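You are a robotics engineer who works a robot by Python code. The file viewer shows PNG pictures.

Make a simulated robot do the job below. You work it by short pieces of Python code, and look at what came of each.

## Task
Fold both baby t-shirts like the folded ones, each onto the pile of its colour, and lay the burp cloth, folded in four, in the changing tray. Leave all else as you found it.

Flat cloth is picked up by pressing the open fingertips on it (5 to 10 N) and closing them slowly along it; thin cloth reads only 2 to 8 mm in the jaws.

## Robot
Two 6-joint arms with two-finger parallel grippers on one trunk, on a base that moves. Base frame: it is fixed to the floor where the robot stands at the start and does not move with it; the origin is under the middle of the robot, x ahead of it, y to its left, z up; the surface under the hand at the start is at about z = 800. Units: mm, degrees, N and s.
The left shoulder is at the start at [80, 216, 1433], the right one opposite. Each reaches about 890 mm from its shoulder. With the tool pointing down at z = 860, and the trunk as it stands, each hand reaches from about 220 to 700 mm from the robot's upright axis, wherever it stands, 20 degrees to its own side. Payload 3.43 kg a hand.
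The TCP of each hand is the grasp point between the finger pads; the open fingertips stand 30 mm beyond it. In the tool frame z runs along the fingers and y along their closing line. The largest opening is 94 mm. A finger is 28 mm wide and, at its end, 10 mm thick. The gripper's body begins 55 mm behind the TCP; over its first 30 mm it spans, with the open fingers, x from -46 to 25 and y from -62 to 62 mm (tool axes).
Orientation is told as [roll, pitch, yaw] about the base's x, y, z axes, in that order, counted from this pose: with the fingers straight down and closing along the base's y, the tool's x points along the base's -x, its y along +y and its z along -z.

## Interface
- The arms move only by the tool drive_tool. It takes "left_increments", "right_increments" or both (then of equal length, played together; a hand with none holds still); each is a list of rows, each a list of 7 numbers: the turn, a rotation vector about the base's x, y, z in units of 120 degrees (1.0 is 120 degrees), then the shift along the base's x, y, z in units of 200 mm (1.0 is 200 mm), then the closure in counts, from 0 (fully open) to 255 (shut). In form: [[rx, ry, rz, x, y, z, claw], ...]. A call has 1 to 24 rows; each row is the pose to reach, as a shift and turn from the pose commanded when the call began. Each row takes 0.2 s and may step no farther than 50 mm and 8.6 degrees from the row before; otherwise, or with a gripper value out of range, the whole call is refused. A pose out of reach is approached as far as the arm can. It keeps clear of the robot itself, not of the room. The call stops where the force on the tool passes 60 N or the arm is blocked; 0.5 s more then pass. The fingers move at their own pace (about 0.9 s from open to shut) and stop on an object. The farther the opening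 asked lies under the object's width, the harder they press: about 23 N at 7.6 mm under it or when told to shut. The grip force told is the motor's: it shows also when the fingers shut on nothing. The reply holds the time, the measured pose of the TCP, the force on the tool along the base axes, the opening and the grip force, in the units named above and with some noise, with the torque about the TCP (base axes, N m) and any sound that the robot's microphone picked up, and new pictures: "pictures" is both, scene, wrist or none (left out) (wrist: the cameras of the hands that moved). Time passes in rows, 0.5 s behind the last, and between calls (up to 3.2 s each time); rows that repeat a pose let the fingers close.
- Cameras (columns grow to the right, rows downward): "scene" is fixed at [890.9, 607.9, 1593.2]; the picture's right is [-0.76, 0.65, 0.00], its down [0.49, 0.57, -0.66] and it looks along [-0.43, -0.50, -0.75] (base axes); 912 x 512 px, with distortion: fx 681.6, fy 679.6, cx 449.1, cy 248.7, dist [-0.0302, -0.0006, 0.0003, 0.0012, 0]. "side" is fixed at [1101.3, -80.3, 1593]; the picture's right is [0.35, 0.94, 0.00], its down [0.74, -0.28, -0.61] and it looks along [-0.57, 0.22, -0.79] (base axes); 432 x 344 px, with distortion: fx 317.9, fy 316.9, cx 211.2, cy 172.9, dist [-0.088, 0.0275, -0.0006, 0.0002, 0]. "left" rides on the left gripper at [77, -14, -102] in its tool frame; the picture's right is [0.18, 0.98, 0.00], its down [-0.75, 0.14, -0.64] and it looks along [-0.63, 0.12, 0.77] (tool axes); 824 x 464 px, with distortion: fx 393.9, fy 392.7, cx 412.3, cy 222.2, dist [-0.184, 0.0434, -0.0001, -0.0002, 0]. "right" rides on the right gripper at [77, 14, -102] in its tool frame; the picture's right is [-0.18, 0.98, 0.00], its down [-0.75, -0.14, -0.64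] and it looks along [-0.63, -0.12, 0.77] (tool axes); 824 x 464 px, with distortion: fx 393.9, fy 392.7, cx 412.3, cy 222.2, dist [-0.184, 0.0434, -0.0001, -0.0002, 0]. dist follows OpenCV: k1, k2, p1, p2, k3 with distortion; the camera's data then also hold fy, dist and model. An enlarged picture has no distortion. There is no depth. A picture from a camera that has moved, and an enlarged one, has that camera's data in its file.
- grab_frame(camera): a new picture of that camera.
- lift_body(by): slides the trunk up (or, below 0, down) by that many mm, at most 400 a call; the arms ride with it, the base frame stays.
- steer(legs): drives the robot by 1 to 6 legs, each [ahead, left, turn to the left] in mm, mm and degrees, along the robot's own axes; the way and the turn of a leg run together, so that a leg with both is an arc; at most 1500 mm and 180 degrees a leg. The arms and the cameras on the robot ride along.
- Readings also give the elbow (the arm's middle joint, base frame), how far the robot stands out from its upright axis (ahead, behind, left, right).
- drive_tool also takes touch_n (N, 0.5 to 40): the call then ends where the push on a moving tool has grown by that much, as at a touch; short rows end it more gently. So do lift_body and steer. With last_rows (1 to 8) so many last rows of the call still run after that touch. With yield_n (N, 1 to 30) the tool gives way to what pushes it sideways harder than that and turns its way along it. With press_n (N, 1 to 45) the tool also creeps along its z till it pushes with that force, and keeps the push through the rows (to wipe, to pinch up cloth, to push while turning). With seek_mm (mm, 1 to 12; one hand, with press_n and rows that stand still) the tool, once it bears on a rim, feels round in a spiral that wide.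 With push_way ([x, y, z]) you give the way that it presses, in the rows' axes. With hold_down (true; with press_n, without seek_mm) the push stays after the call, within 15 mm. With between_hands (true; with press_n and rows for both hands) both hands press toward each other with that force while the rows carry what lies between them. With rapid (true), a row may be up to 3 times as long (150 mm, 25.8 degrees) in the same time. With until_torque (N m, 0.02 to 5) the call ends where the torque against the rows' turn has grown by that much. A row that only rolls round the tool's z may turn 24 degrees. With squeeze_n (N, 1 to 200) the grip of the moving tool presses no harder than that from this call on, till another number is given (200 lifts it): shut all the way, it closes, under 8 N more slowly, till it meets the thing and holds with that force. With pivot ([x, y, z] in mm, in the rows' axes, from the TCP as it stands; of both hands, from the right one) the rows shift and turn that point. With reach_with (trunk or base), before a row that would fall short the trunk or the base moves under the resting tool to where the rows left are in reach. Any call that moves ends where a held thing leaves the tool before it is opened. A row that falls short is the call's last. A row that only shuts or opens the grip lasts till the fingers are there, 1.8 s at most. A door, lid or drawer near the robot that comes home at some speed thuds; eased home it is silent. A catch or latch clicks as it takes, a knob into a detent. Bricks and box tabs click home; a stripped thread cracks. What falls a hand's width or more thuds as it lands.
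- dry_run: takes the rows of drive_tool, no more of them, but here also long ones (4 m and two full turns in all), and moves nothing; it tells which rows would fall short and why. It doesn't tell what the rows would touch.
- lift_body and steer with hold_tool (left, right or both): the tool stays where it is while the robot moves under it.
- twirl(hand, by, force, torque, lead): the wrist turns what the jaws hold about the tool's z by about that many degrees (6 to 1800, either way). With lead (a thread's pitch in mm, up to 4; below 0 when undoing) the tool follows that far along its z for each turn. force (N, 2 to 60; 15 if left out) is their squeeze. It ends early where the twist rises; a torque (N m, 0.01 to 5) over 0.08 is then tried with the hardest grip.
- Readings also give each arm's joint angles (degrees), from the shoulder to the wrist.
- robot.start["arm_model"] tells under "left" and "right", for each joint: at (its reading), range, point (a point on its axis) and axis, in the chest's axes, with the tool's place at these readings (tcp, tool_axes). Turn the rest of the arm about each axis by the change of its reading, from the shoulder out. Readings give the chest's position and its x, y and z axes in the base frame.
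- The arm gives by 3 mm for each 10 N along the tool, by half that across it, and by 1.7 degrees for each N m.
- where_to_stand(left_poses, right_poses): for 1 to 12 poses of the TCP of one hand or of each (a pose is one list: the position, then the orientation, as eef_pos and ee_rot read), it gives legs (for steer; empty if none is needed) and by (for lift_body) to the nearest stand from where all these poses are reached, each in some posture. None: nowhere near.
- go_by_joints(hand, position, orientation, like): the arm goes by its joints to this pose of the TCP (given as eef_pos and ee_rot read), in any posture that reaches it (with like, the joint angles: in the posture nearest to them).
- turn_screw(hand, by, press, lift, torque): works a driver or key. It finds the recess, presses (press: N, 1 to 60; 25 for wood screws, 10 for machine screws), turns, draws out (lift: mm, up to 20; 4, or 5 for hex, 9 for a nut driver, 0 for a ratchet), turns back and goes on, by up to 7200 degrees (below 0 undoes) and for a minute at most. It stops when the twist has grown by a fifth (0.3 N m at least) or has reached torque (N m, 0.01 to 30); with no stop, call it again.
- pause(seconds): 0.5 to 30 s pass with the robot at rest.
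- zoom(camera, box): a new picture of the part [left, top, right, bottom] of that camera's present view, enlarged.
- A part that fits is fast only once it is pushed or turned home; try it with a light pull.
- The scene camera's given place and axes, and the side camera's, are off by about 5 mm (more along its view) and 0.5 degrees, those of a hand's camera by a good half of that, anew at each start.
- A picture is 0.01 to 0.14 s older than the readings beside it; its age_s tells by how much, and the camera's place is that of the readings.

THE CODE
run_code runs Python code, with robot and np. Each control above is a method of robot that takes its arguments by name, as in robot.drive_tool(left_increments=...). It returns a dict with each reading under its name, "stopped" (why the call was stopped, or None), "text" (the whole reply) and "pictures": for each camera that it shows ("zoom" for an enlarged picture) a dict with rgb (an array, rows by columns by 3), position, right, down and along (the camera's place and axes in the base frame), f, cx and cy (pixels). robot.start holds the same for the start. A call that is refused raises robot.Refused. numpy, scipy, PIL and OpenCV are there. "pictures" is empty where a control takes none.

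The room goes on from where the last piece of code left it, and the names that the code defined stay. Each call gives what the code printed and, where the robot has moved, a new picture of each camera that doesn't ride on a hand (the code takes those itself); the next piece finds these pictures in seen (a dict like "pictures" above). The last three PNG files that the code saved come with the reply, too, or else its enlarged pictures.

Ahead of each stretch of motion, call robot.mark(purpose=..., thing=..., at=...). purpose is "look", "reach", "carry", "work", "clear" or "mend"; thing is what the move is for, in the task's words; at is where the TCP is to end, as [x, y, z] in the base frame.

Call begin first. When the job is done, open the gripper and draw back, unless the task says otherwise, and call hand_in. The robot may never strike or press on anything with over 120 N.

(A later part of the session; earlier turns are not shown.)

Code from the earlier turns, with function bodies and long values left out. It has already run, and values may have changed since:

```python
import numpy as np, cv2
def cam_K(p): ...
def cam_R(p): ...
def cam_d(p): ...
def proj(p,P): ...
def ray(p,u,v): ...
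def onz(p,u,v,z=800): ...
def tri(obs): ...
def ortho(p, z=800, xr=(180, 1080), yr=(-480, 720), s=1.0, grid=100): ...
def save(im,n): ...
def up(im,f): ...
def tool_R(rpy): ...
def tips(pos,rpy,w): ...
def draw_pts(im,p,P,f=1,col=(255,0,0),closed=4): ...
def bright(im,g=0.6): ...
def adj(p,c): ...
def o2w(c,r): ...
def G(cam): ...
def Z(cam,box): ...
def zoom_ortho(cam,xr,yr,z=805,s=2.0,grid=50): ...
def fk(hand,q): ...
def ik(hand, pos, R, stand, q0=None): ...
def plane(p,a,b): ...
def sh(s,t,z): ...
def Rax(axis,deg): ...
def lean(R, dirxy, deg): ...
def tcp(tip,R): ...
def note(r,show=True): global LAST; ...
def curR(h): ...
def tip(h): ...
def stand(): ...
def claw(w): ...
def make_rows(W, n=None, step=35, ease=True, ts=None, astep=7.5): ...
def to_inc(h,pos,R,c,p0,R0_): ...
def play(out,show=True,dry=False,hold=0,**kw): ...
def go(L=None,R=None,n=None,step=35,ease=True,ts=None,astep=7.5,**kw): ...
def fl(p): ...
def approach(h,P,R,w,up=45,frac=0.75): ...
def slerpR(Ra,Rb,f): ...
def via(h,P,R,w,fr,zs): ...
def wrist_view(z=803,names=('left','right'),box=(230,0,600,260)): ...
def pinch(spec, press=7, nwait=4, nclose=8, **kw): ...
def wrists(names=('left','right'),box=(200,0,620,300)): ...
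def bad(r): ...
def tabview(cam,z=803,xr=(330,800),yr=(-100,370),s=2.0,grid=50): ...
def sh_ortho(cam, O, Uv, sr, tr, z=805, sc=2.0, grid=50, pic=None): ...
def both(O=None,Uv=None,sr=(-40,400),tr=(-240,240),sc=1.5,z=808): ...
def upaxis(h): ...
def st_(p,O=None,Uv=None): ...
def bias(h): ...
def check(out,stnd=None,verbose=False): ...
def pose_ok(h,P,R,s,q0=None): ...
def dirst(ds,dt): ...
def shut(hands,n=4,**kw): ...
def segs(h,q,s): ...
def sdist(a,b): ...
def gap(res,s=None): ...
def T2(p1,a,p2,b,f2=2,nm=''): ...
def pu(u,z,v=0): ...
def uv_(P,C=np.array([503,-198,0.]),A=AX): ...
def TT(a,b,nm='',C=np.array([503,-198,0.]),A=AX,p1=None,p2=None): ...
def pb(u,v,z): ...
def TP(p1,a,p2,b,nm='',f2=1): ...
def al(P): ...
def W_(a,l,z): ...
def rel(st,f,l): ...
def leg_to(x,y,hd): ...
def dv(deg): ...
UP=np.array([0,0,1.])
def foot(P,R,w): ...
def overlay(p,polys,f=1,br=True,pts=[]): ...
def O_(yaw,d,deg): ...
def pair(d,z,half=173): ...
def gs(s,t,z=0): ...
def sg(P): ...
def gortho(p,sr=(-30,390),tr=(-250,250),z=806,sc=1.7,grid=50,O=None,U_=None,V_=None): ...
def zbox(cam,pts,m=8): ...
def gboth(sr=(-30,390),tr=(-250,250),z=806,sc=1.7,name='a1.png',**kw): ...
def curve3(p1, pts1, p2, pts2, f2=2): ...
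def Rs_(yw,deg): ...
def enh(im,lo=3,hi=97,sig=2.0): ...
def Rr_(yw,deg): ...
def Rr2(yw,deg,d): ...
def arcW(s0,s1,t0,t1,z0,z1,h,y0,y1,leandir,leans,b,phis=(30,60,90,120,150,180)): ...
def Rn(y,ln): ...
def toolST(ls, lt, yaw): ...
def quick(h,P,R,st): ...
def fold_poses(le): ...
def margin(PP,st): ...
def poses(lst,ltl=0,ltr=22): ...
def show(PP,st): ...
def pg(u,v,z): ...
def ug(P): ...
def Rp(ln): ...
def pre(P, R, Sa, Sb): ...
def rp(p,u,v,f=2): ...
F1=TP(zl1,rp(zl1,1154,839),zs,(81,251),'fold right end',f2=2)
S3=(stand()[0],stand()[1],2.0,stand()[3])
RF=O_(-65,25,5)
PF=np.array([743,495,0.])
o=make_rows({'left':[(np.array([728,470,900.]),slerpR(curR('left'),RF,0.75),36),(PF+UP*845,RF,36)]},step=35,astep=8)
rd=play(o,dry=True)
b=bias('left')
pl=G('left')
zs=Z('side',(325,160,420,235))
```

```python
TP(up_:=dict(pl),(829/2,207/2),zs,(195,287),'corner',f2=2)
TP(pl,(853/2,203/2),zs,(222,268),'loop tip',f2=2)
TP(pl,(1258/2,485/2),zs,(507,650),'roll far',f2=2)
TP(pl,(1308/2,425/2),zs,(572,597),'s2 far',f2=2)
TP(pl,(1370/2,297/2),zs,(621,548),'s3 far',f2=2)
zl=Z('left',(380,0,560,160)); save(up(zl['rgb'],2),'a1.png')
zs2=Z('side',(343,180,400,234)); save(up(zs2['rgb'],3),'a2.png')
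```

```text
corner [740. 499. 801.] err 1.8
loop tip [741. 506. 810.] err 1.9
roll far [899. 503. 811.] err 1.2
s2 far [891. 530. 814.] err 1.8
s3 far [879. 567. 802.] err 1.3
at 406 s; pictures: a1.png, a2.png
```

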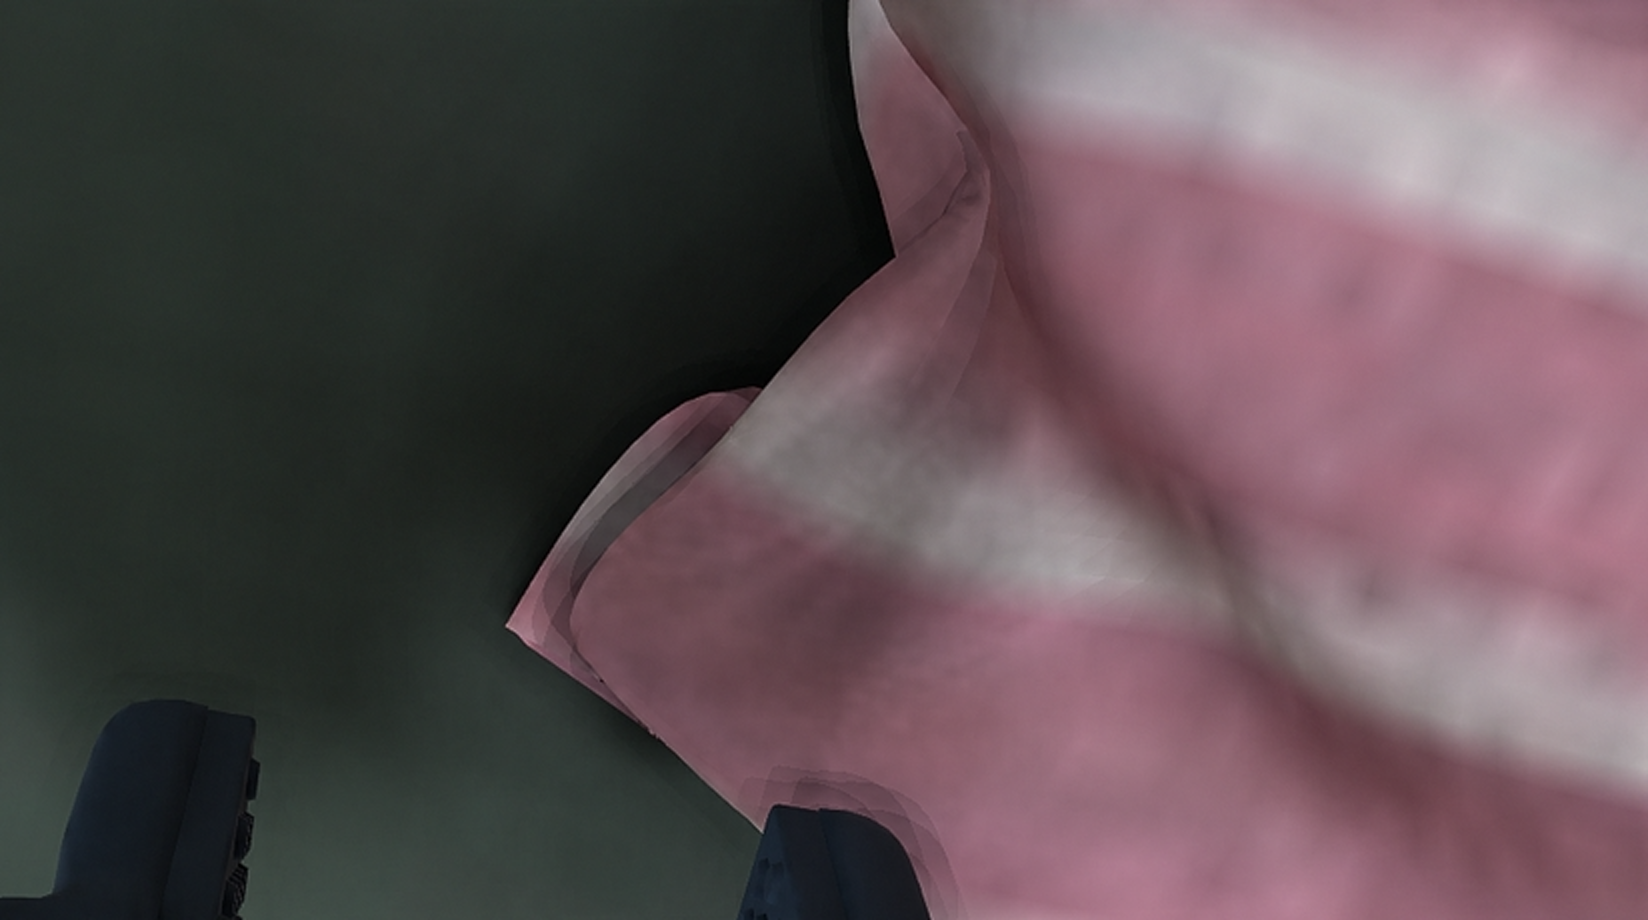

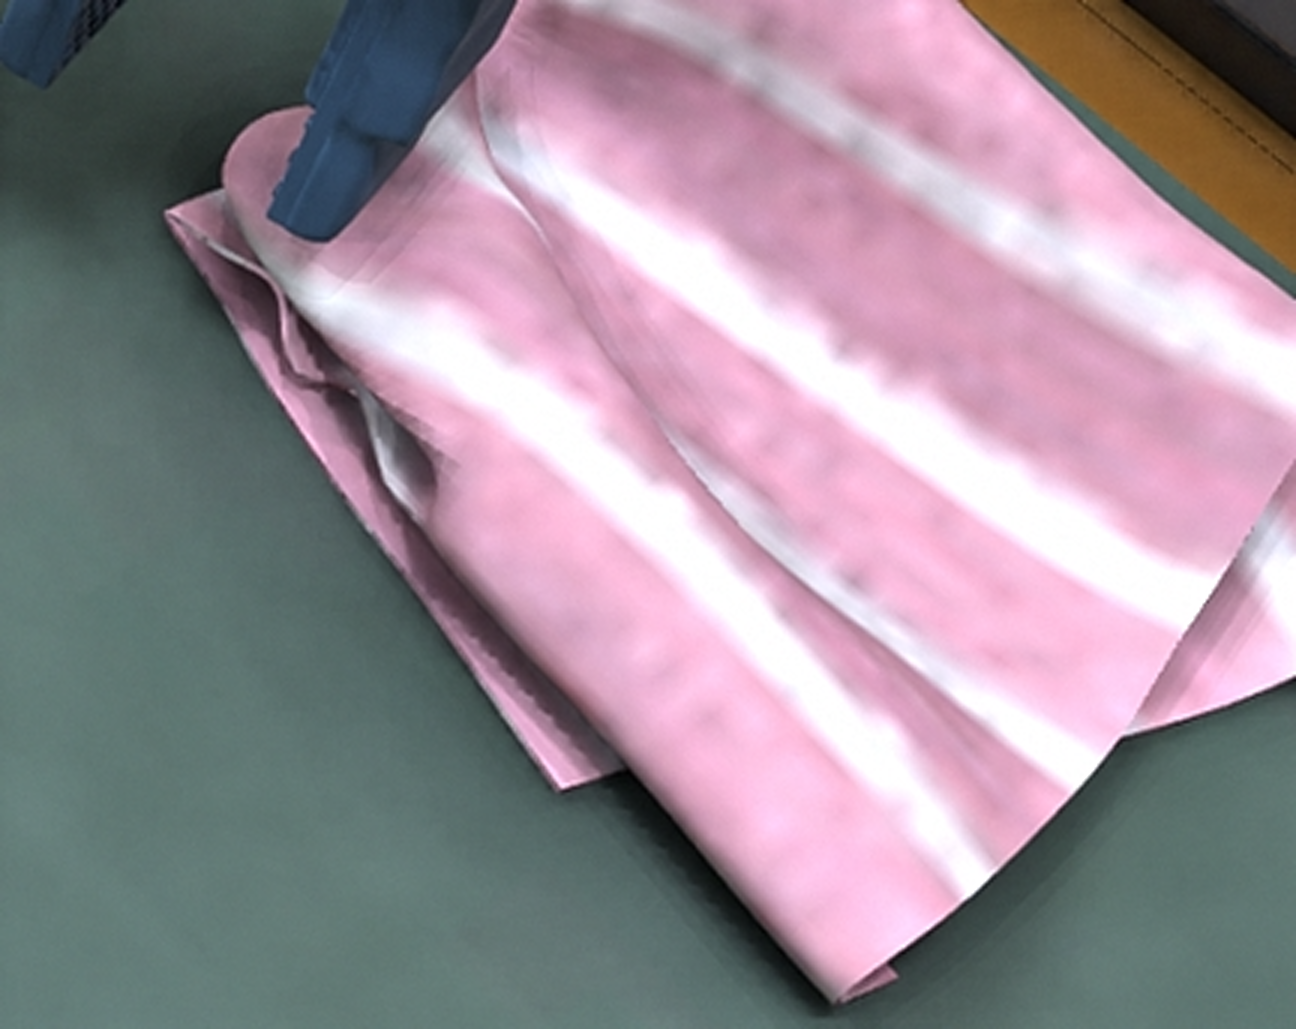

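```python
RC=lean(O_(3,5,28),dv(93)[:2],3); PC=np.array([886,507,0.])
S4=(*stand()[:3],stand()[3]-100)
print(pose_ok('left',PC+UP*806,RC,S4), quick('left',PC+UP*806,RC,S4))
RR=O_(80,10,20)
l0=tip('left')
o=make_rows({'left':[(np.array([775,492,890.]),slerpR(curR('left'),RC,0.35),None),(PC+UP*945,RC,30)],
             'right':[(np.array([535,-40,975.]),None,None),(np.array([520,20,975.]),RR,None)]},step=35,astep=8)
gap(check(o)); rd=play(o,dry=True)
if 'short' not in rd['text']:
    robot.mark(purpose='reach',thing='burp cloth',at=[float(x) for x in tcp(PC+UP*807,RC)])
    r=play(o)
    r=note(robot.lift_body(by=-100)); print(stand())
    pl=G('left'); save(overlay(pl,foot(PC+UP*807,RC,30),f=2,br=False),'a1.png')
    zs=Z('side',(345,170,430,245)); save(overlay(zs,foot(PC+UP*807,RC,30),f=2,br=False),'a2.png')
```

```text
(array([  8.,  46.,   0.,  41.,  -0., -59.,  -8.]), 0.0) (np.float64(-7.7324547047773535), np.float64(662.535367430925), np.float64(52.26539687376739), np.float64(51.66915168688947))
left err 0.0 min [  8.  33.   0.  50.  -0. -87. -73.] max [ 10.  45.   0.  65.   4. -67.  -8.] elbow z 1107.0
right err 0.0 min [ -10.  -13.    0.  137.   -1. -108.  -71.] max [   8.  -10.    0.  139.    3. -101.  -66.] elbow z 1028.0
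arm gap [315 315 315 315 315 315 315 315 315 315 311]
dry 11 rows: every row is in reach
t 409.3 stopped: None
  left tip [887.4 505.6 945.9] rot [4.3, -28.0, 1.1] F [0.1, -0.1, -1.5] w 30.1 g 0.1
  right tip [518.8  21.2 976.1] rot [-18.9, -6.8, 81.0] F [-0.1, -0.6, -0.8] w 35.1 g 0.1
  | left joints allow a turn about the tool's z of: [160.0, -180.0] | right joints allow a turn about the tool's z of: [240.0, -100.0]
t 411.1 stopped: None
  left tip [887.1 505.8 846.8] rot [4.2, -27.9, 0.9] F [-0.9, -0.6, 0.2] w 30.1 g 0.1
  right tip [518.8  21.  876.7] rot [-18.9, -6.8, 81.0] F [0.3, -0.5, 0.2] w 35.1 g 0.0
(112.3, 165.1, 2.1, 1292.2)
at 411 s; pictures: scene, side, a1.png, a2.png
```

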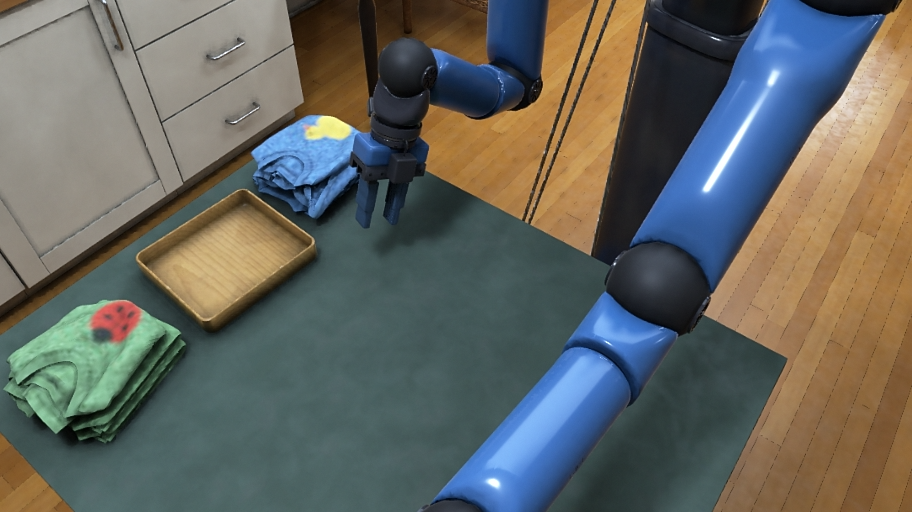

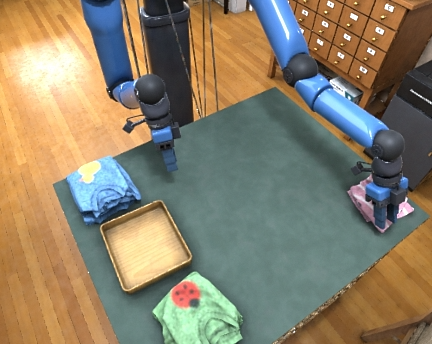

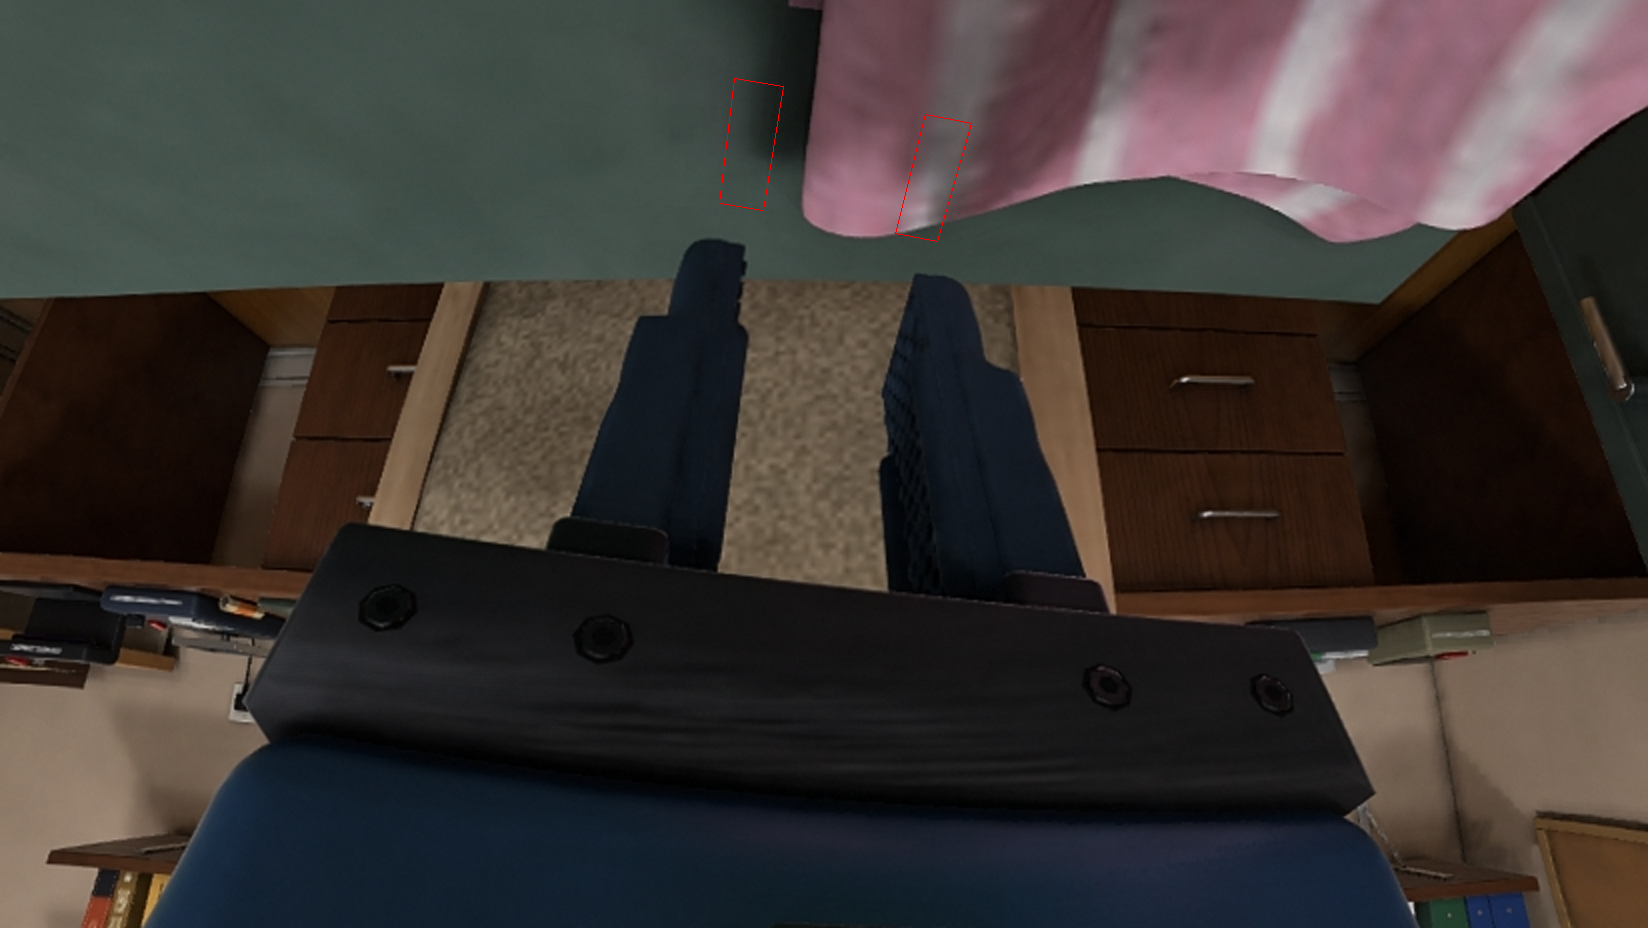

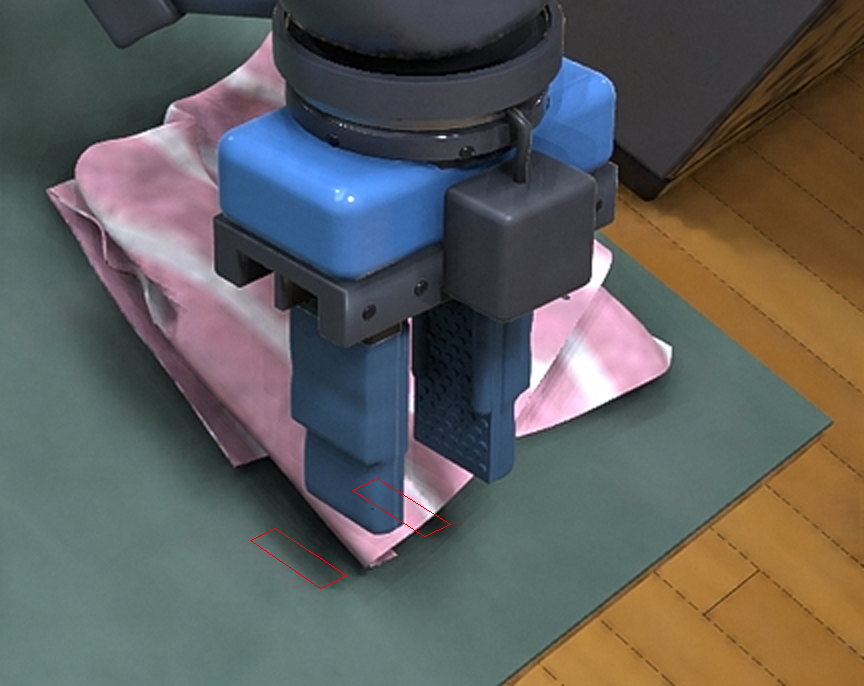

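```python
r=go(L=[(np.array([887,508,817.]),RC,None)],n=3)
r=pinch({'left':(UP*-7,dv(93)*7)},press=6,nwait=4,nclose=7)
pl=G('left'); save(up(pl['rgb'],2),'a1.png')
zs=Z('side',(345,170,430,245)); save(up(zs['rgb'],2),'a2.png')
```

```text
t 412.0 stopped: None
  left tip [887.3 505.6 814.3] rot [4.3, -27.9, 1.6] F [-0.9, 0.4, 0.3] w 30.1 g 0.0
  right tip [519.1  21.  876.2] rot [-18.9, -6.8, 81.0] F [-0.1, 0.7, -0.8] w 35.1 g 0.0
  | left joints allow a turn about the tool's z of: [160.0, -180.0]
t 415.0 stopped: None
  left tip [890.2 513.  808.9] rot [4.6, -28.5, 1.1] F [0.3, -1.7, 6.9] w 6.7 g 5.8
  right tip [518.4  20.2 877.1] rot [-18.9, -6.8, 81.0] F [0.7, 0.0, -0.3] w 35.1 g 0.1
  | left joints allow a turn about the tool's z of: [160.0, -180.0]
at 415 s; pictures: scene, side, a1.png, a2.png
```

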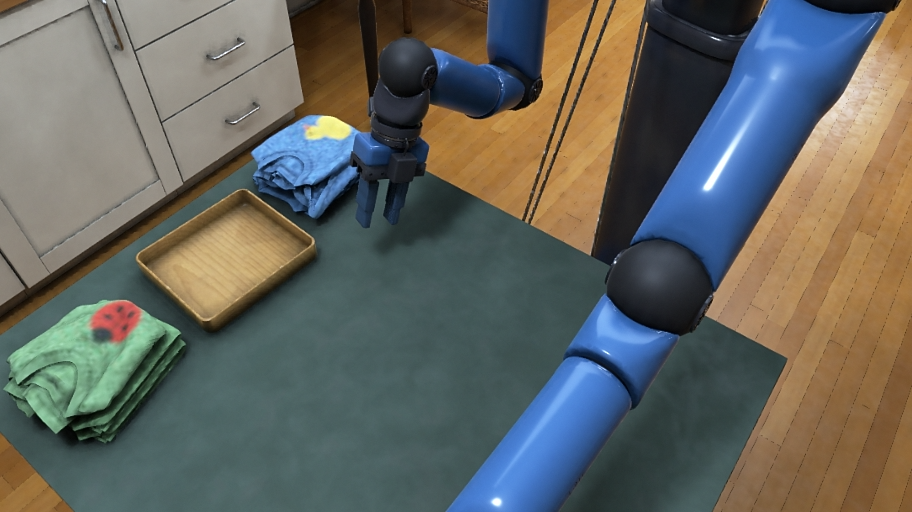

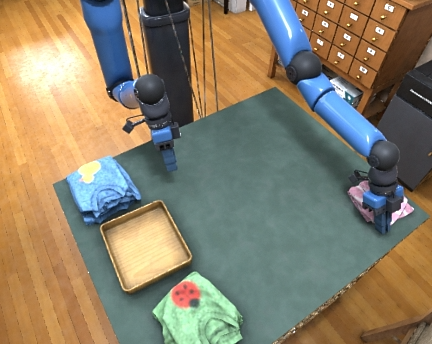

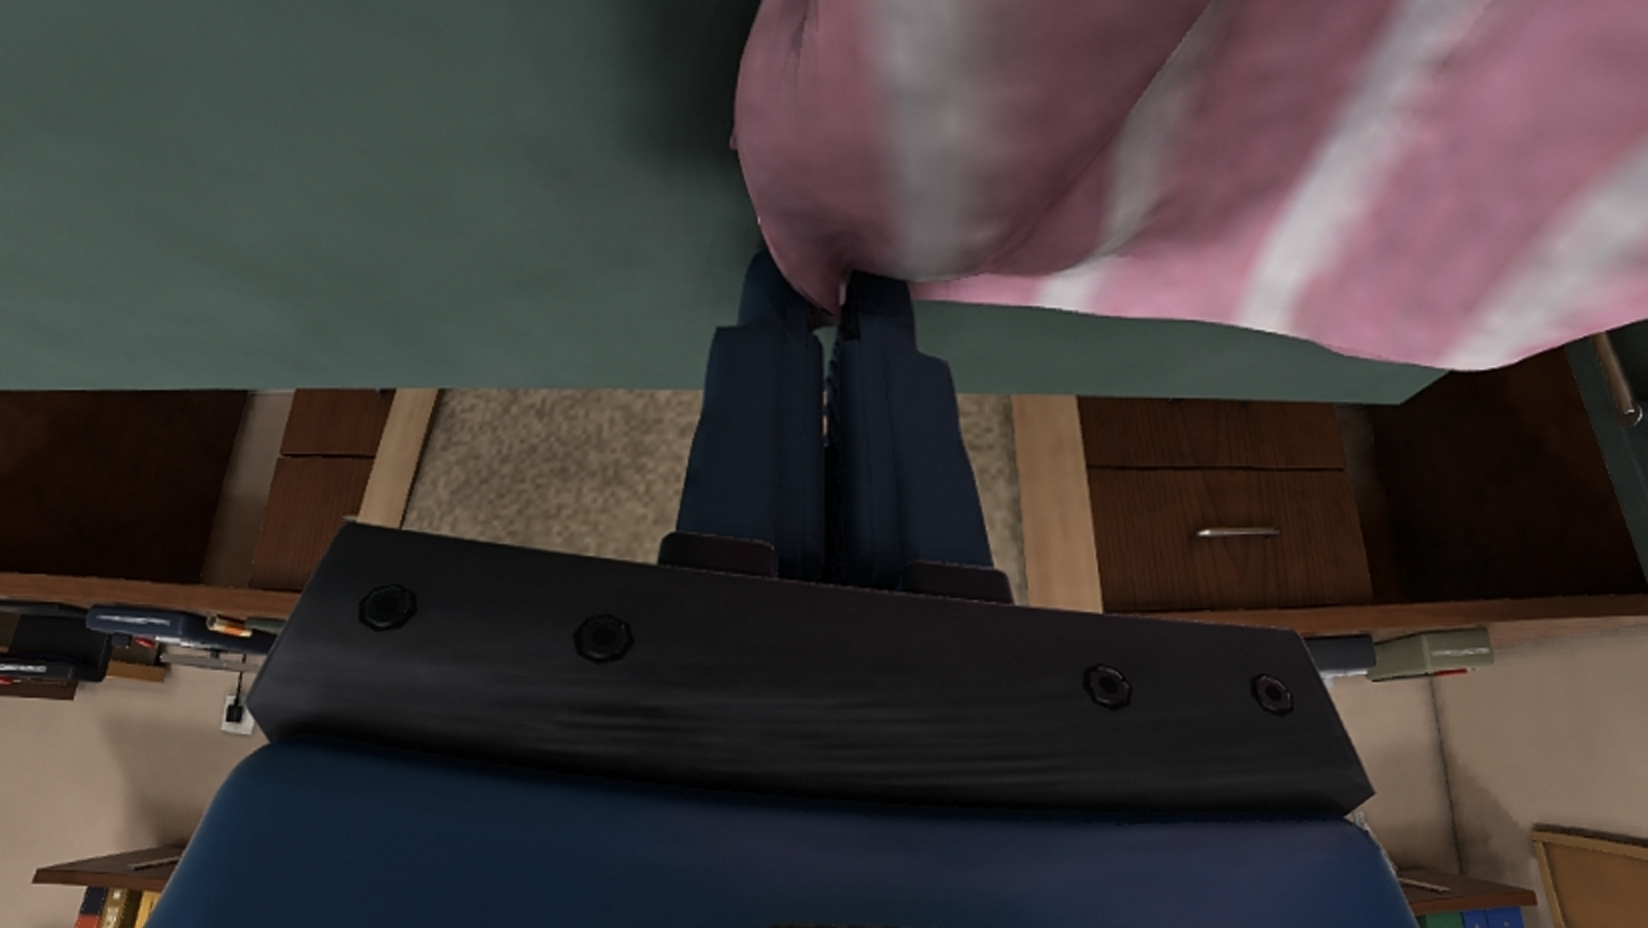

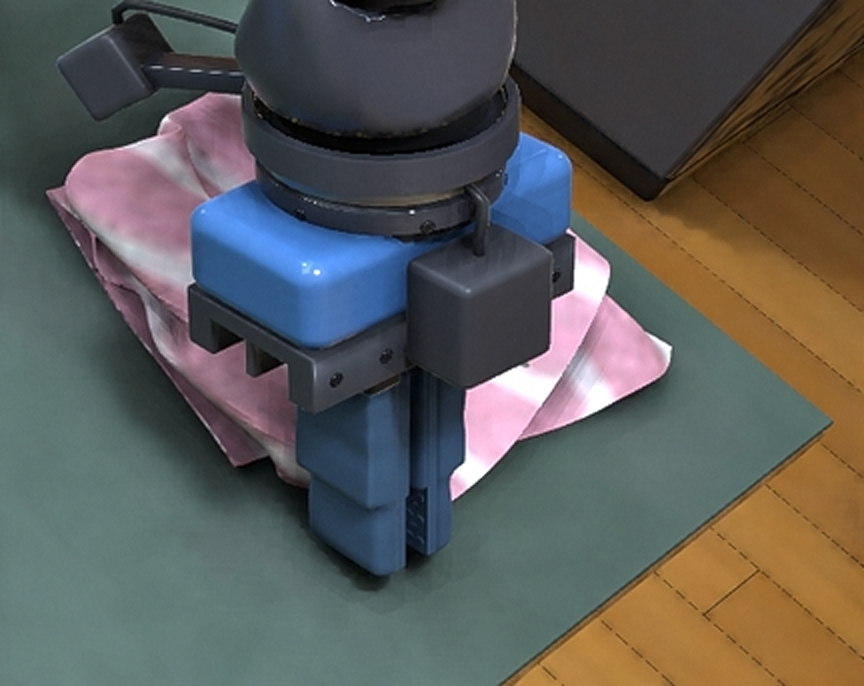

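```python
S5=(*stand()[:3],stand()[3]+100)
WL=[(np.array([820,495,945.]),O_(8,10,32),None),(np.array([720,440,950.]),O_(15,25,32),None),(np.array([650,300,905.]),O_(25,45,25),None),(np.array([590,180,870.]),O_(35,50,20),None),(np.array([510,135,850.]),O_(45,35,18),None),(np.array([430,160,835.]),O_(50,20,15),None)]
for P,R,_ in WL: print(P,pose_ok('left',P,R,S5),np.round(quick('left',P,R,S5)))
```

```text
[820. 495. 945.] (array([  8.,  29.,   0.,  78.,  -0., -74.,  -2.]), 0.0) [ -8. 577.  68.  34.]
[720. 440. 950.] (array([ -2.,  13.,   0., 102., -13., -86.,  12.]), 0.0) [  2. 487.  79.  19.]
[650. 300. 905.] (array([-23.,  12.,   0.,  97., -23., -98.,  41.]), 0.0) [ 23. 505.  92.  18.]
[590. 180. 870.] (array([ -39.,   14.,    0.,   90.,  -20., -102.,   67.]), 0.0) [ 39. 535.  96.  20.]
[510. 135. 850.] (array([ -50.,    6.,    0.,   97.,  -18., -100.,   89.]), 0.0) [ 50. 507.  94.  12.]
[430. 160. 835.] (array([-54.,  -7.,   0., 110., -14., -98., 100.]), 0.0) [ 54. 452.  91.  -1.]
at 415 s; pictures: none, as the robot has not moved
```

```python
robot.mark(purpose='work',thing='burp cloth (unfold and draw to the middle)',at=[float(x) for x in tcp(np.array([440,170,835.]),O_(50,10,10))])
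r=note(robot.lift_body(by=100)); print(stand())
zs=Z('side',(330,140,432,245)); save(up(zs['rgb'],2),'a1.png')
WL=[(np.array([820,495,945.]),O_(8,10,32),None),(np.array([720,440,950.]),O_(15,20,30),None),(np.array([650,300,905.]),O_(25,25,22),None),(np.array([595,180,870.]),O_(35,20,14),None),(np.array([520,140,850.]),O_(45,10,10),None),(np.array([440,170,835.]),O_(50,10,10),None)]
r0=tip('right'); r1=np.array([600,-70,945.]); R1=O_(80,0,20)
WR=[(r0+(r1-r0)*f,slerpR(curR('right'),R1,f),None) for f in (0.25,0.6,0.9,1,1,1)]
o=make_rows({'left':WL,'right':WR},step=32)
gap(check(o)); rd=play(o,dry=True)
```

```text
t 416.8 stopped: None
  left tip [888.4 514.2 904.2] rot [4.4, -28.1, 1.1] F [-0.6, 0.1, 0.6] w 2.6 g 22.5
  right tip [519.3  19.4 974.7] rot [-18.9, -6.8, 81.0] F [-0.2, 0.1, 0.6] w 35.1 g 0.0
(112.3, 165.1, 2.1, 1392.3)
left err 0.0 min [-48.  -7.   0.  48. -15. -98.  -7.] max [  8.  43.   0. 111.   0. -62.  94.] elbow z 1028.0
right err 0.0 min [  -9.  -10.    0.  123.   -1. -108.  -83.] max [   6.   -1.    0.  138.    1. -102.  -69.] elbow z 1028.0
arm gap [315 315 315 315 315 315 315 315 312 293 265 238 212 185 158 135 118 104
 100 110 113 122 128]
dry 23 rows: every row is in reach
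at 417 s; pictures: scene, side, a1.png
```

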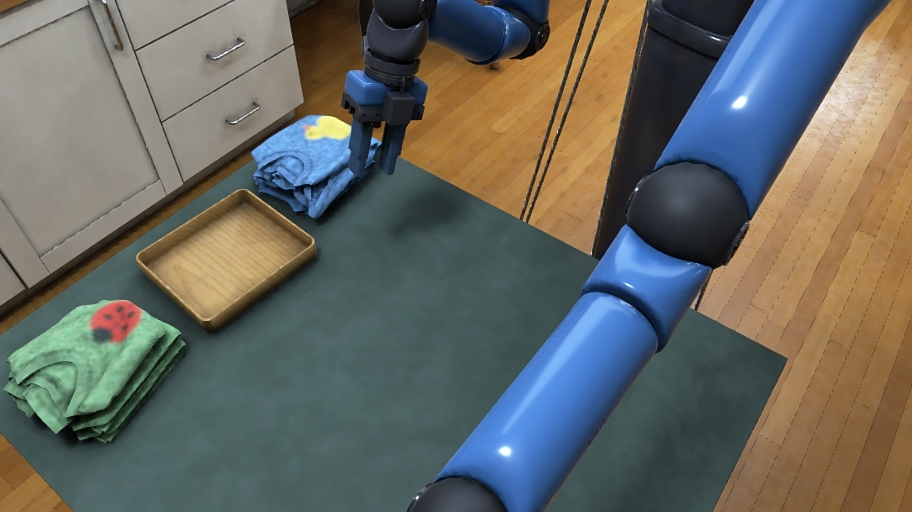

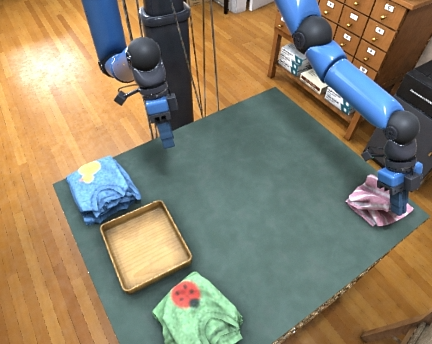

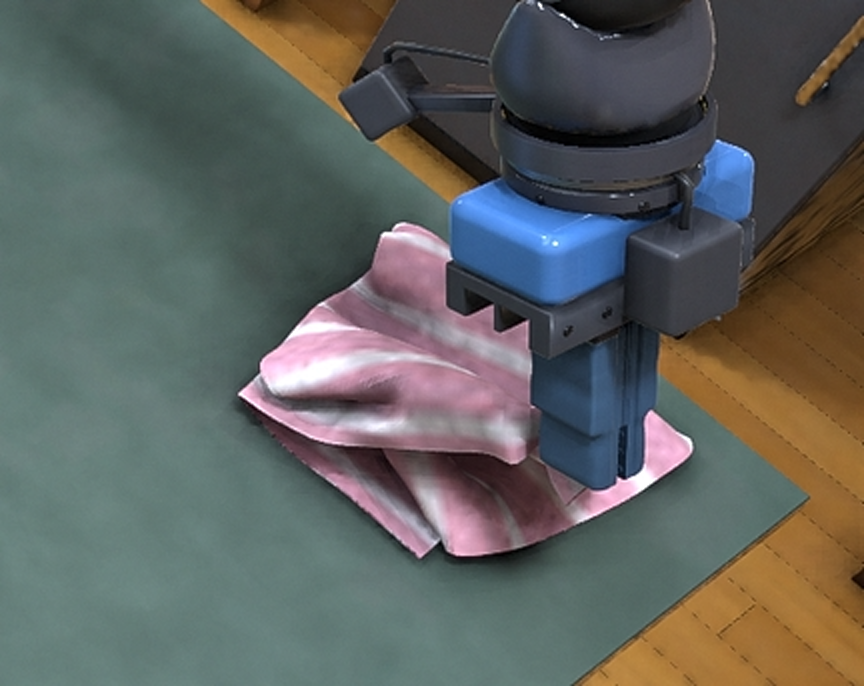

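```python
r=play(o)
pts=[(380,50,800),(380,560,800),(820,50,800),(820,560,800)]
za=Z('scene',zbox('scene',pts,2)); zb=Z('side',zbox('side',pts,2))
save(za['rgb'],'a1.png'); save(up(zb['rgb'],2),'a2.png')
save(np.hstack([ortho(za,803,(330,880),(0,600),1.3,50),ortho(zb,803,(330,880),(0,600),1.3,50)]),'a3.png')
```

```text
t 421.7 stopped: None
  left tip [442.1 167.7 834.2] rot [-6.1, -7.5, 50.4] F [0.0, -0.3, -0.7] w 2.6 g 22.8
  right tip [598.6 -69.6 946. ] rot [-19.5, -3.7, 80.7] F [-1.1, -0.2, -0.3] w 35.1 g 0.1
  | left joints allow a turn about the tool's z of: [260.0, -70.0] | right joints allow a turn about the tool's z of: [250.0, -80.0]
at 422 s; pictures: scene, side, a1.png, a2.png, a3.png
```

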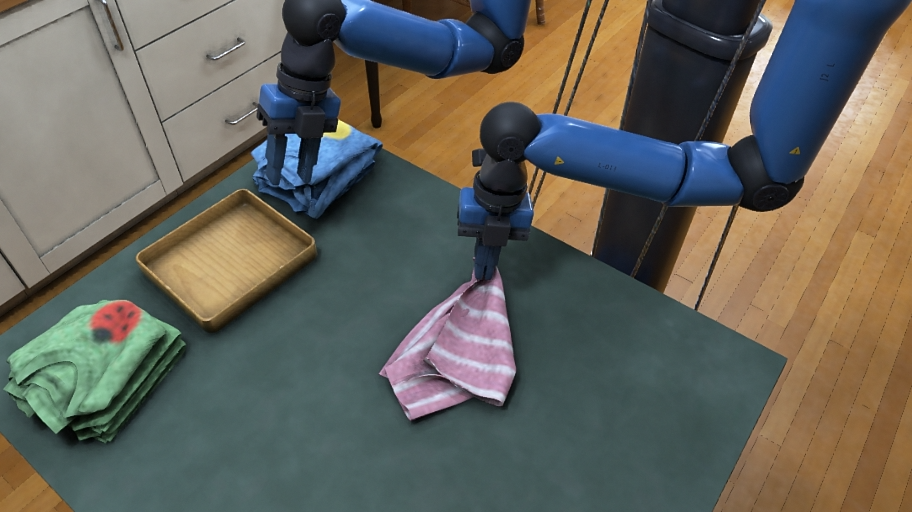

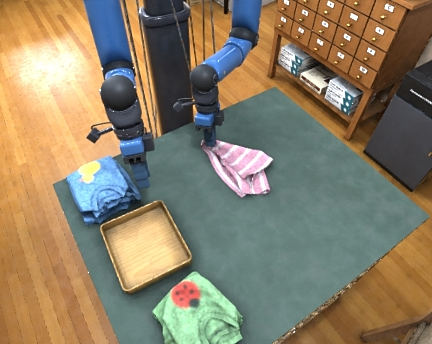

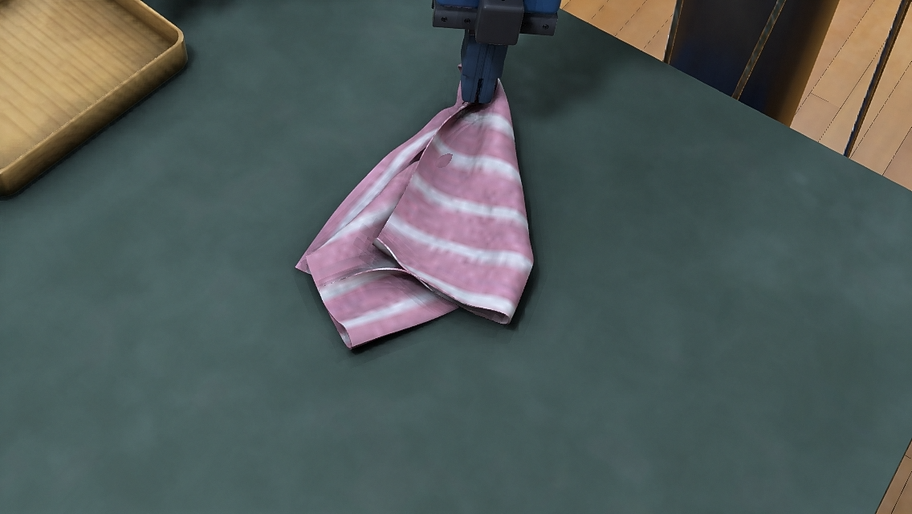

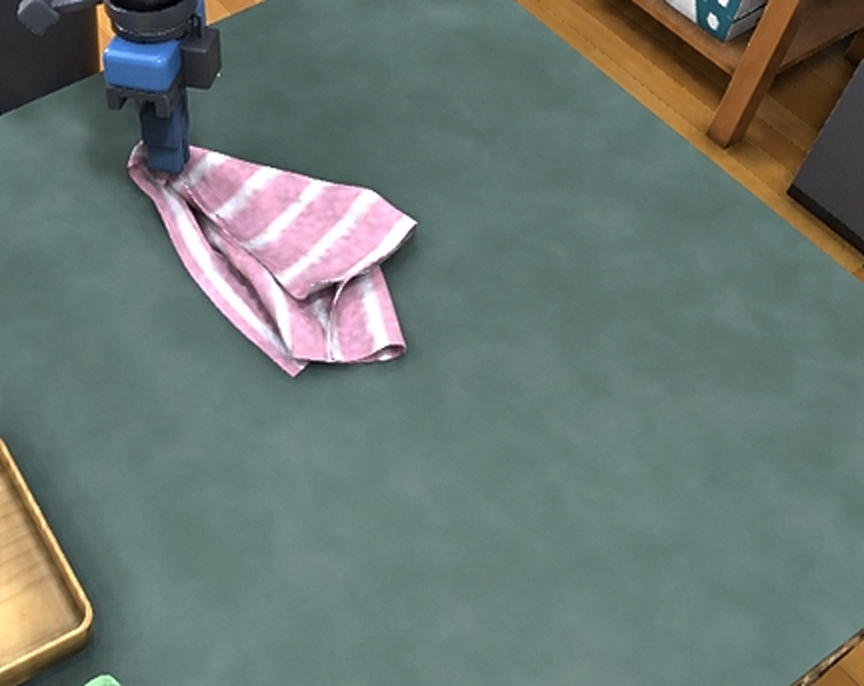

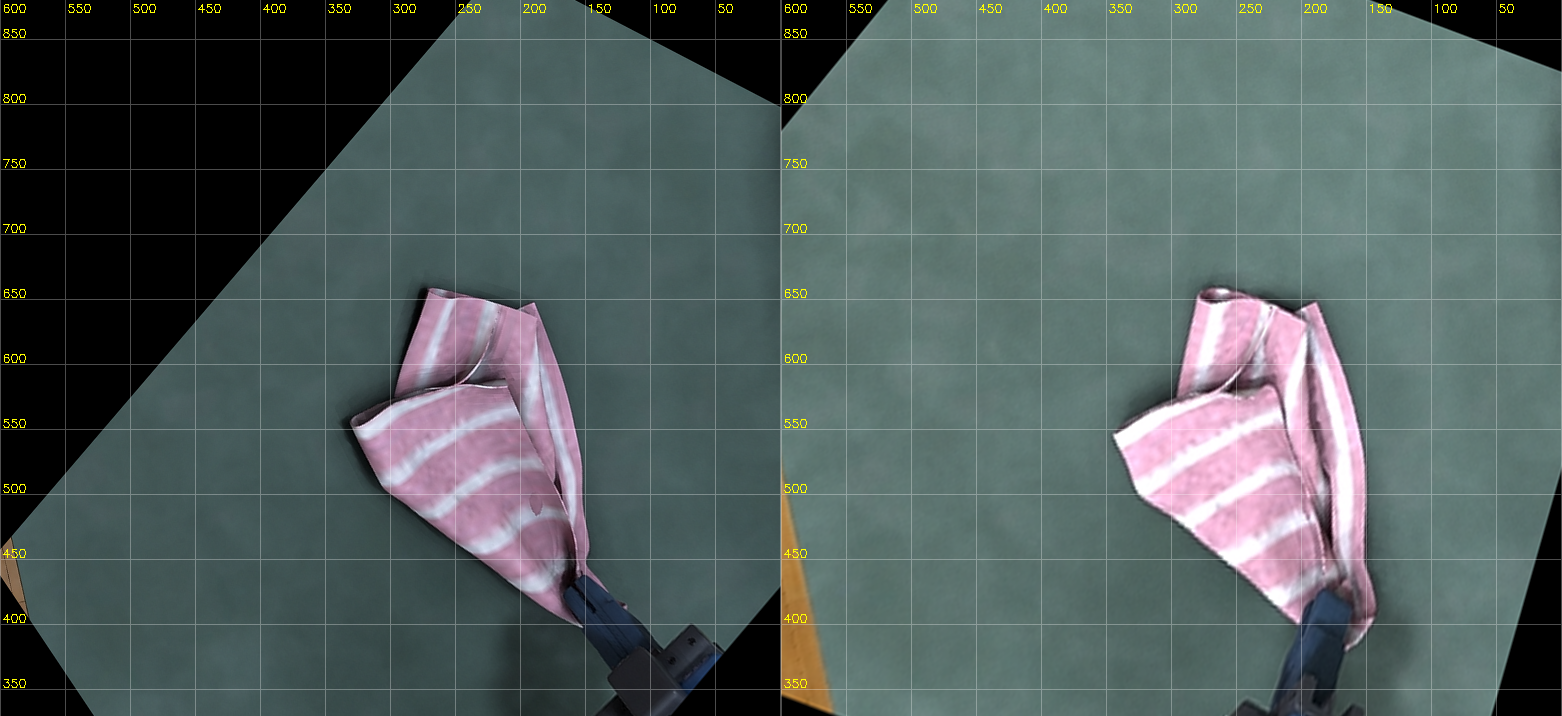

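```python
za=Z('scene',(365,325,485,430)); save(za['rgb'],'a1.png')
zc=Z('scene',(440,245,540,330)); save(zc['rgb'],'a2.png')
zb=Z('side',(195,130,280,203)); save(up(zb['rgb'],3),'a3.png')
```

```text
at 422 s; pictures: a1.png, a2.png, a3.png
```

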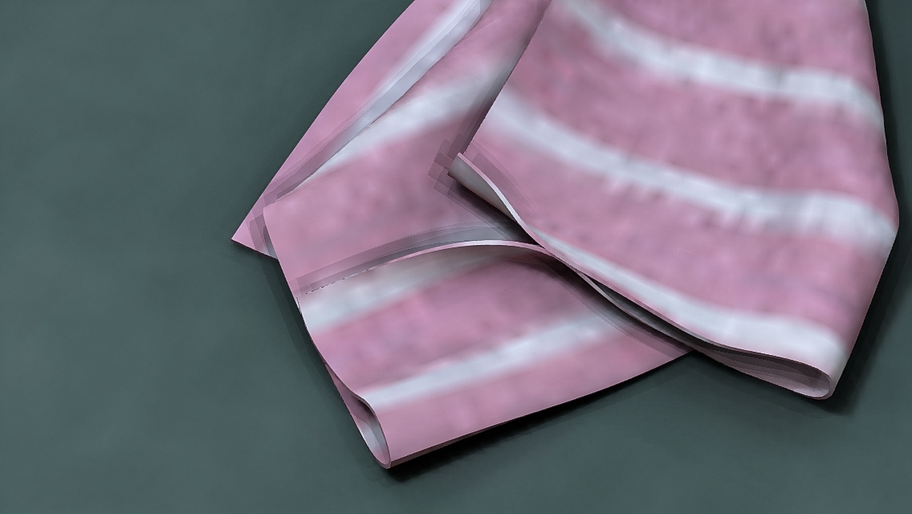

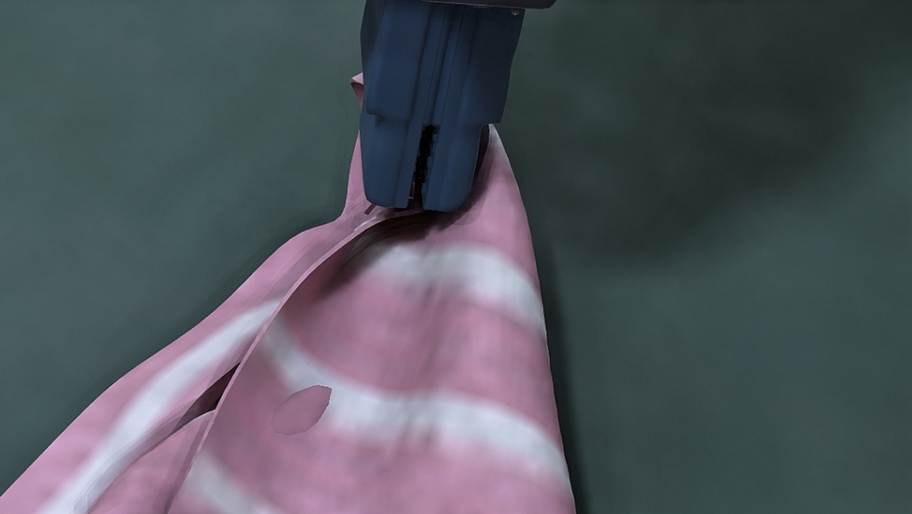

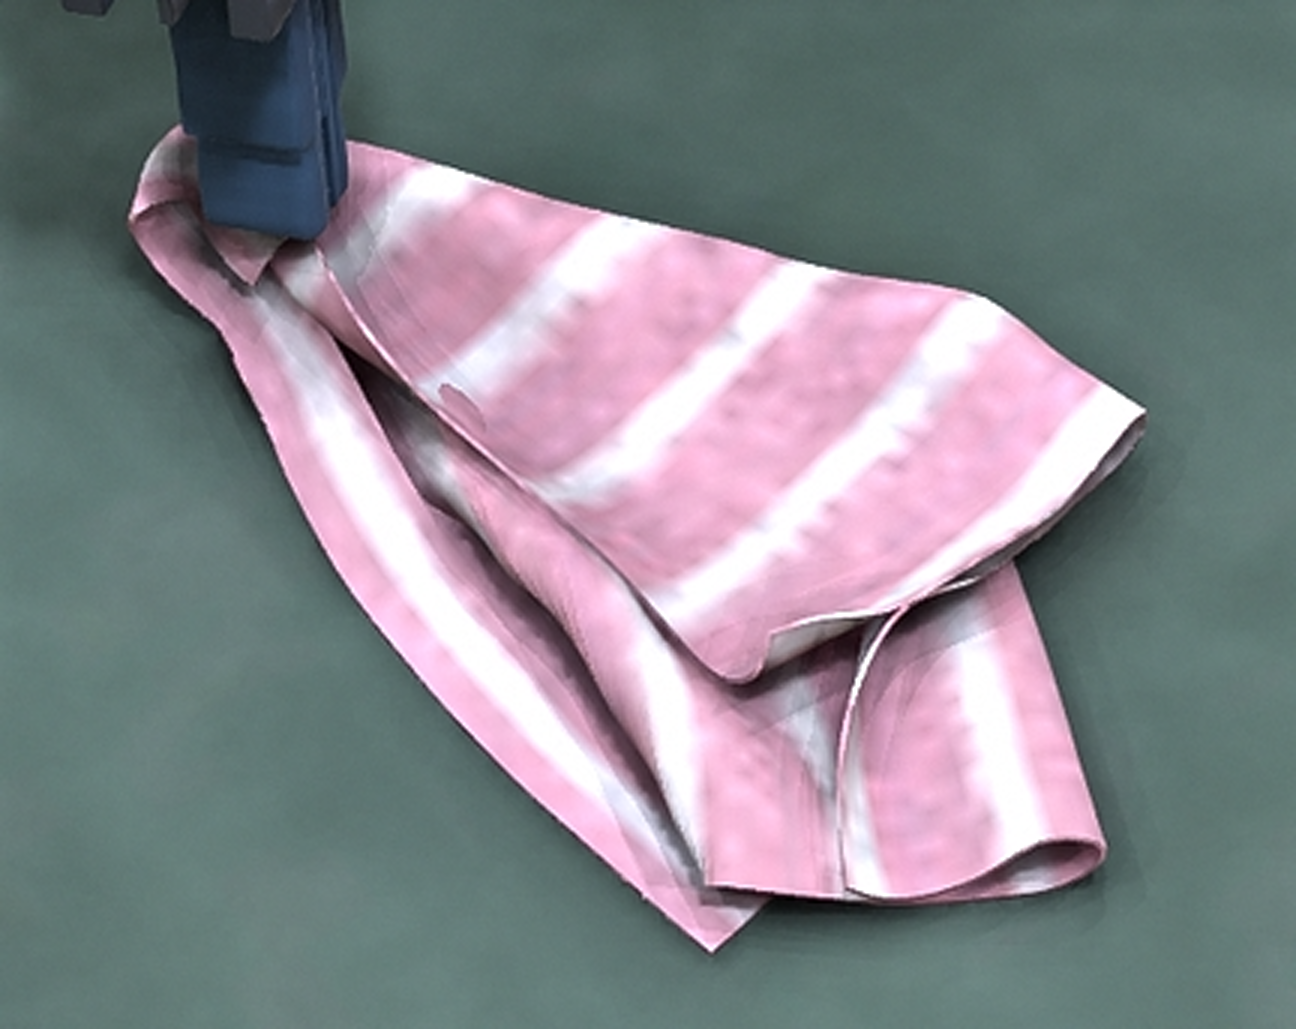

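```python
za2=Z('scene',(410,325,470,385)); save(za2['rgb'],'a1.png')
pp=[((232,238),(712,952),'C1'),((263,207),(706,885),'pleat tip'),((459,153),(771,631),'C3'),((447,174),(745,684),'C3 bend'),((298,295),(846,891),'C4'),((830,385),(1144,412),'left loop'),((898,222),(985,297),'left knee'),((498,100),(668,612),'s5 edge'),((380,425),(1098,845),'far loop')]
for a_,b_,n_ in pp: TP(za,a_,zb,b_,n_,f2=3)
pr=G('right'); print(proj(pr,np.array([[600,225,820.]])));
zr=Z('right',zbox('right',[(450,150,830),(660,150,800),(660,340,800),(450,340,830)],5)); save(np.ascontiguousarray(zr['rgb'][::-1,::-1]),'a2.png')
pl=G('left'); save(up(pl['rgb'],2),'a3.png')
```

```text
C1 [648. 190. 802.] err 0.4
pleat tip [638. 192. 812.] err 0.1
C3 [595. 224. 833.] err 0.3
C3 bend [595. 220. 817.] err 0.3
C4 [648. 220. 810.] err 0.8
left loop [560. 335. 820.] err 0.9
left knee [517. 314. 825.] err 1.3
s5 edge [571. 211. 818.] err 1.4
far loop [660. 270. 821.] err 2.6
[[544.40520113 314.35040027]]
at 422 s; pictures: a1.png, a2.png, a3.png
```

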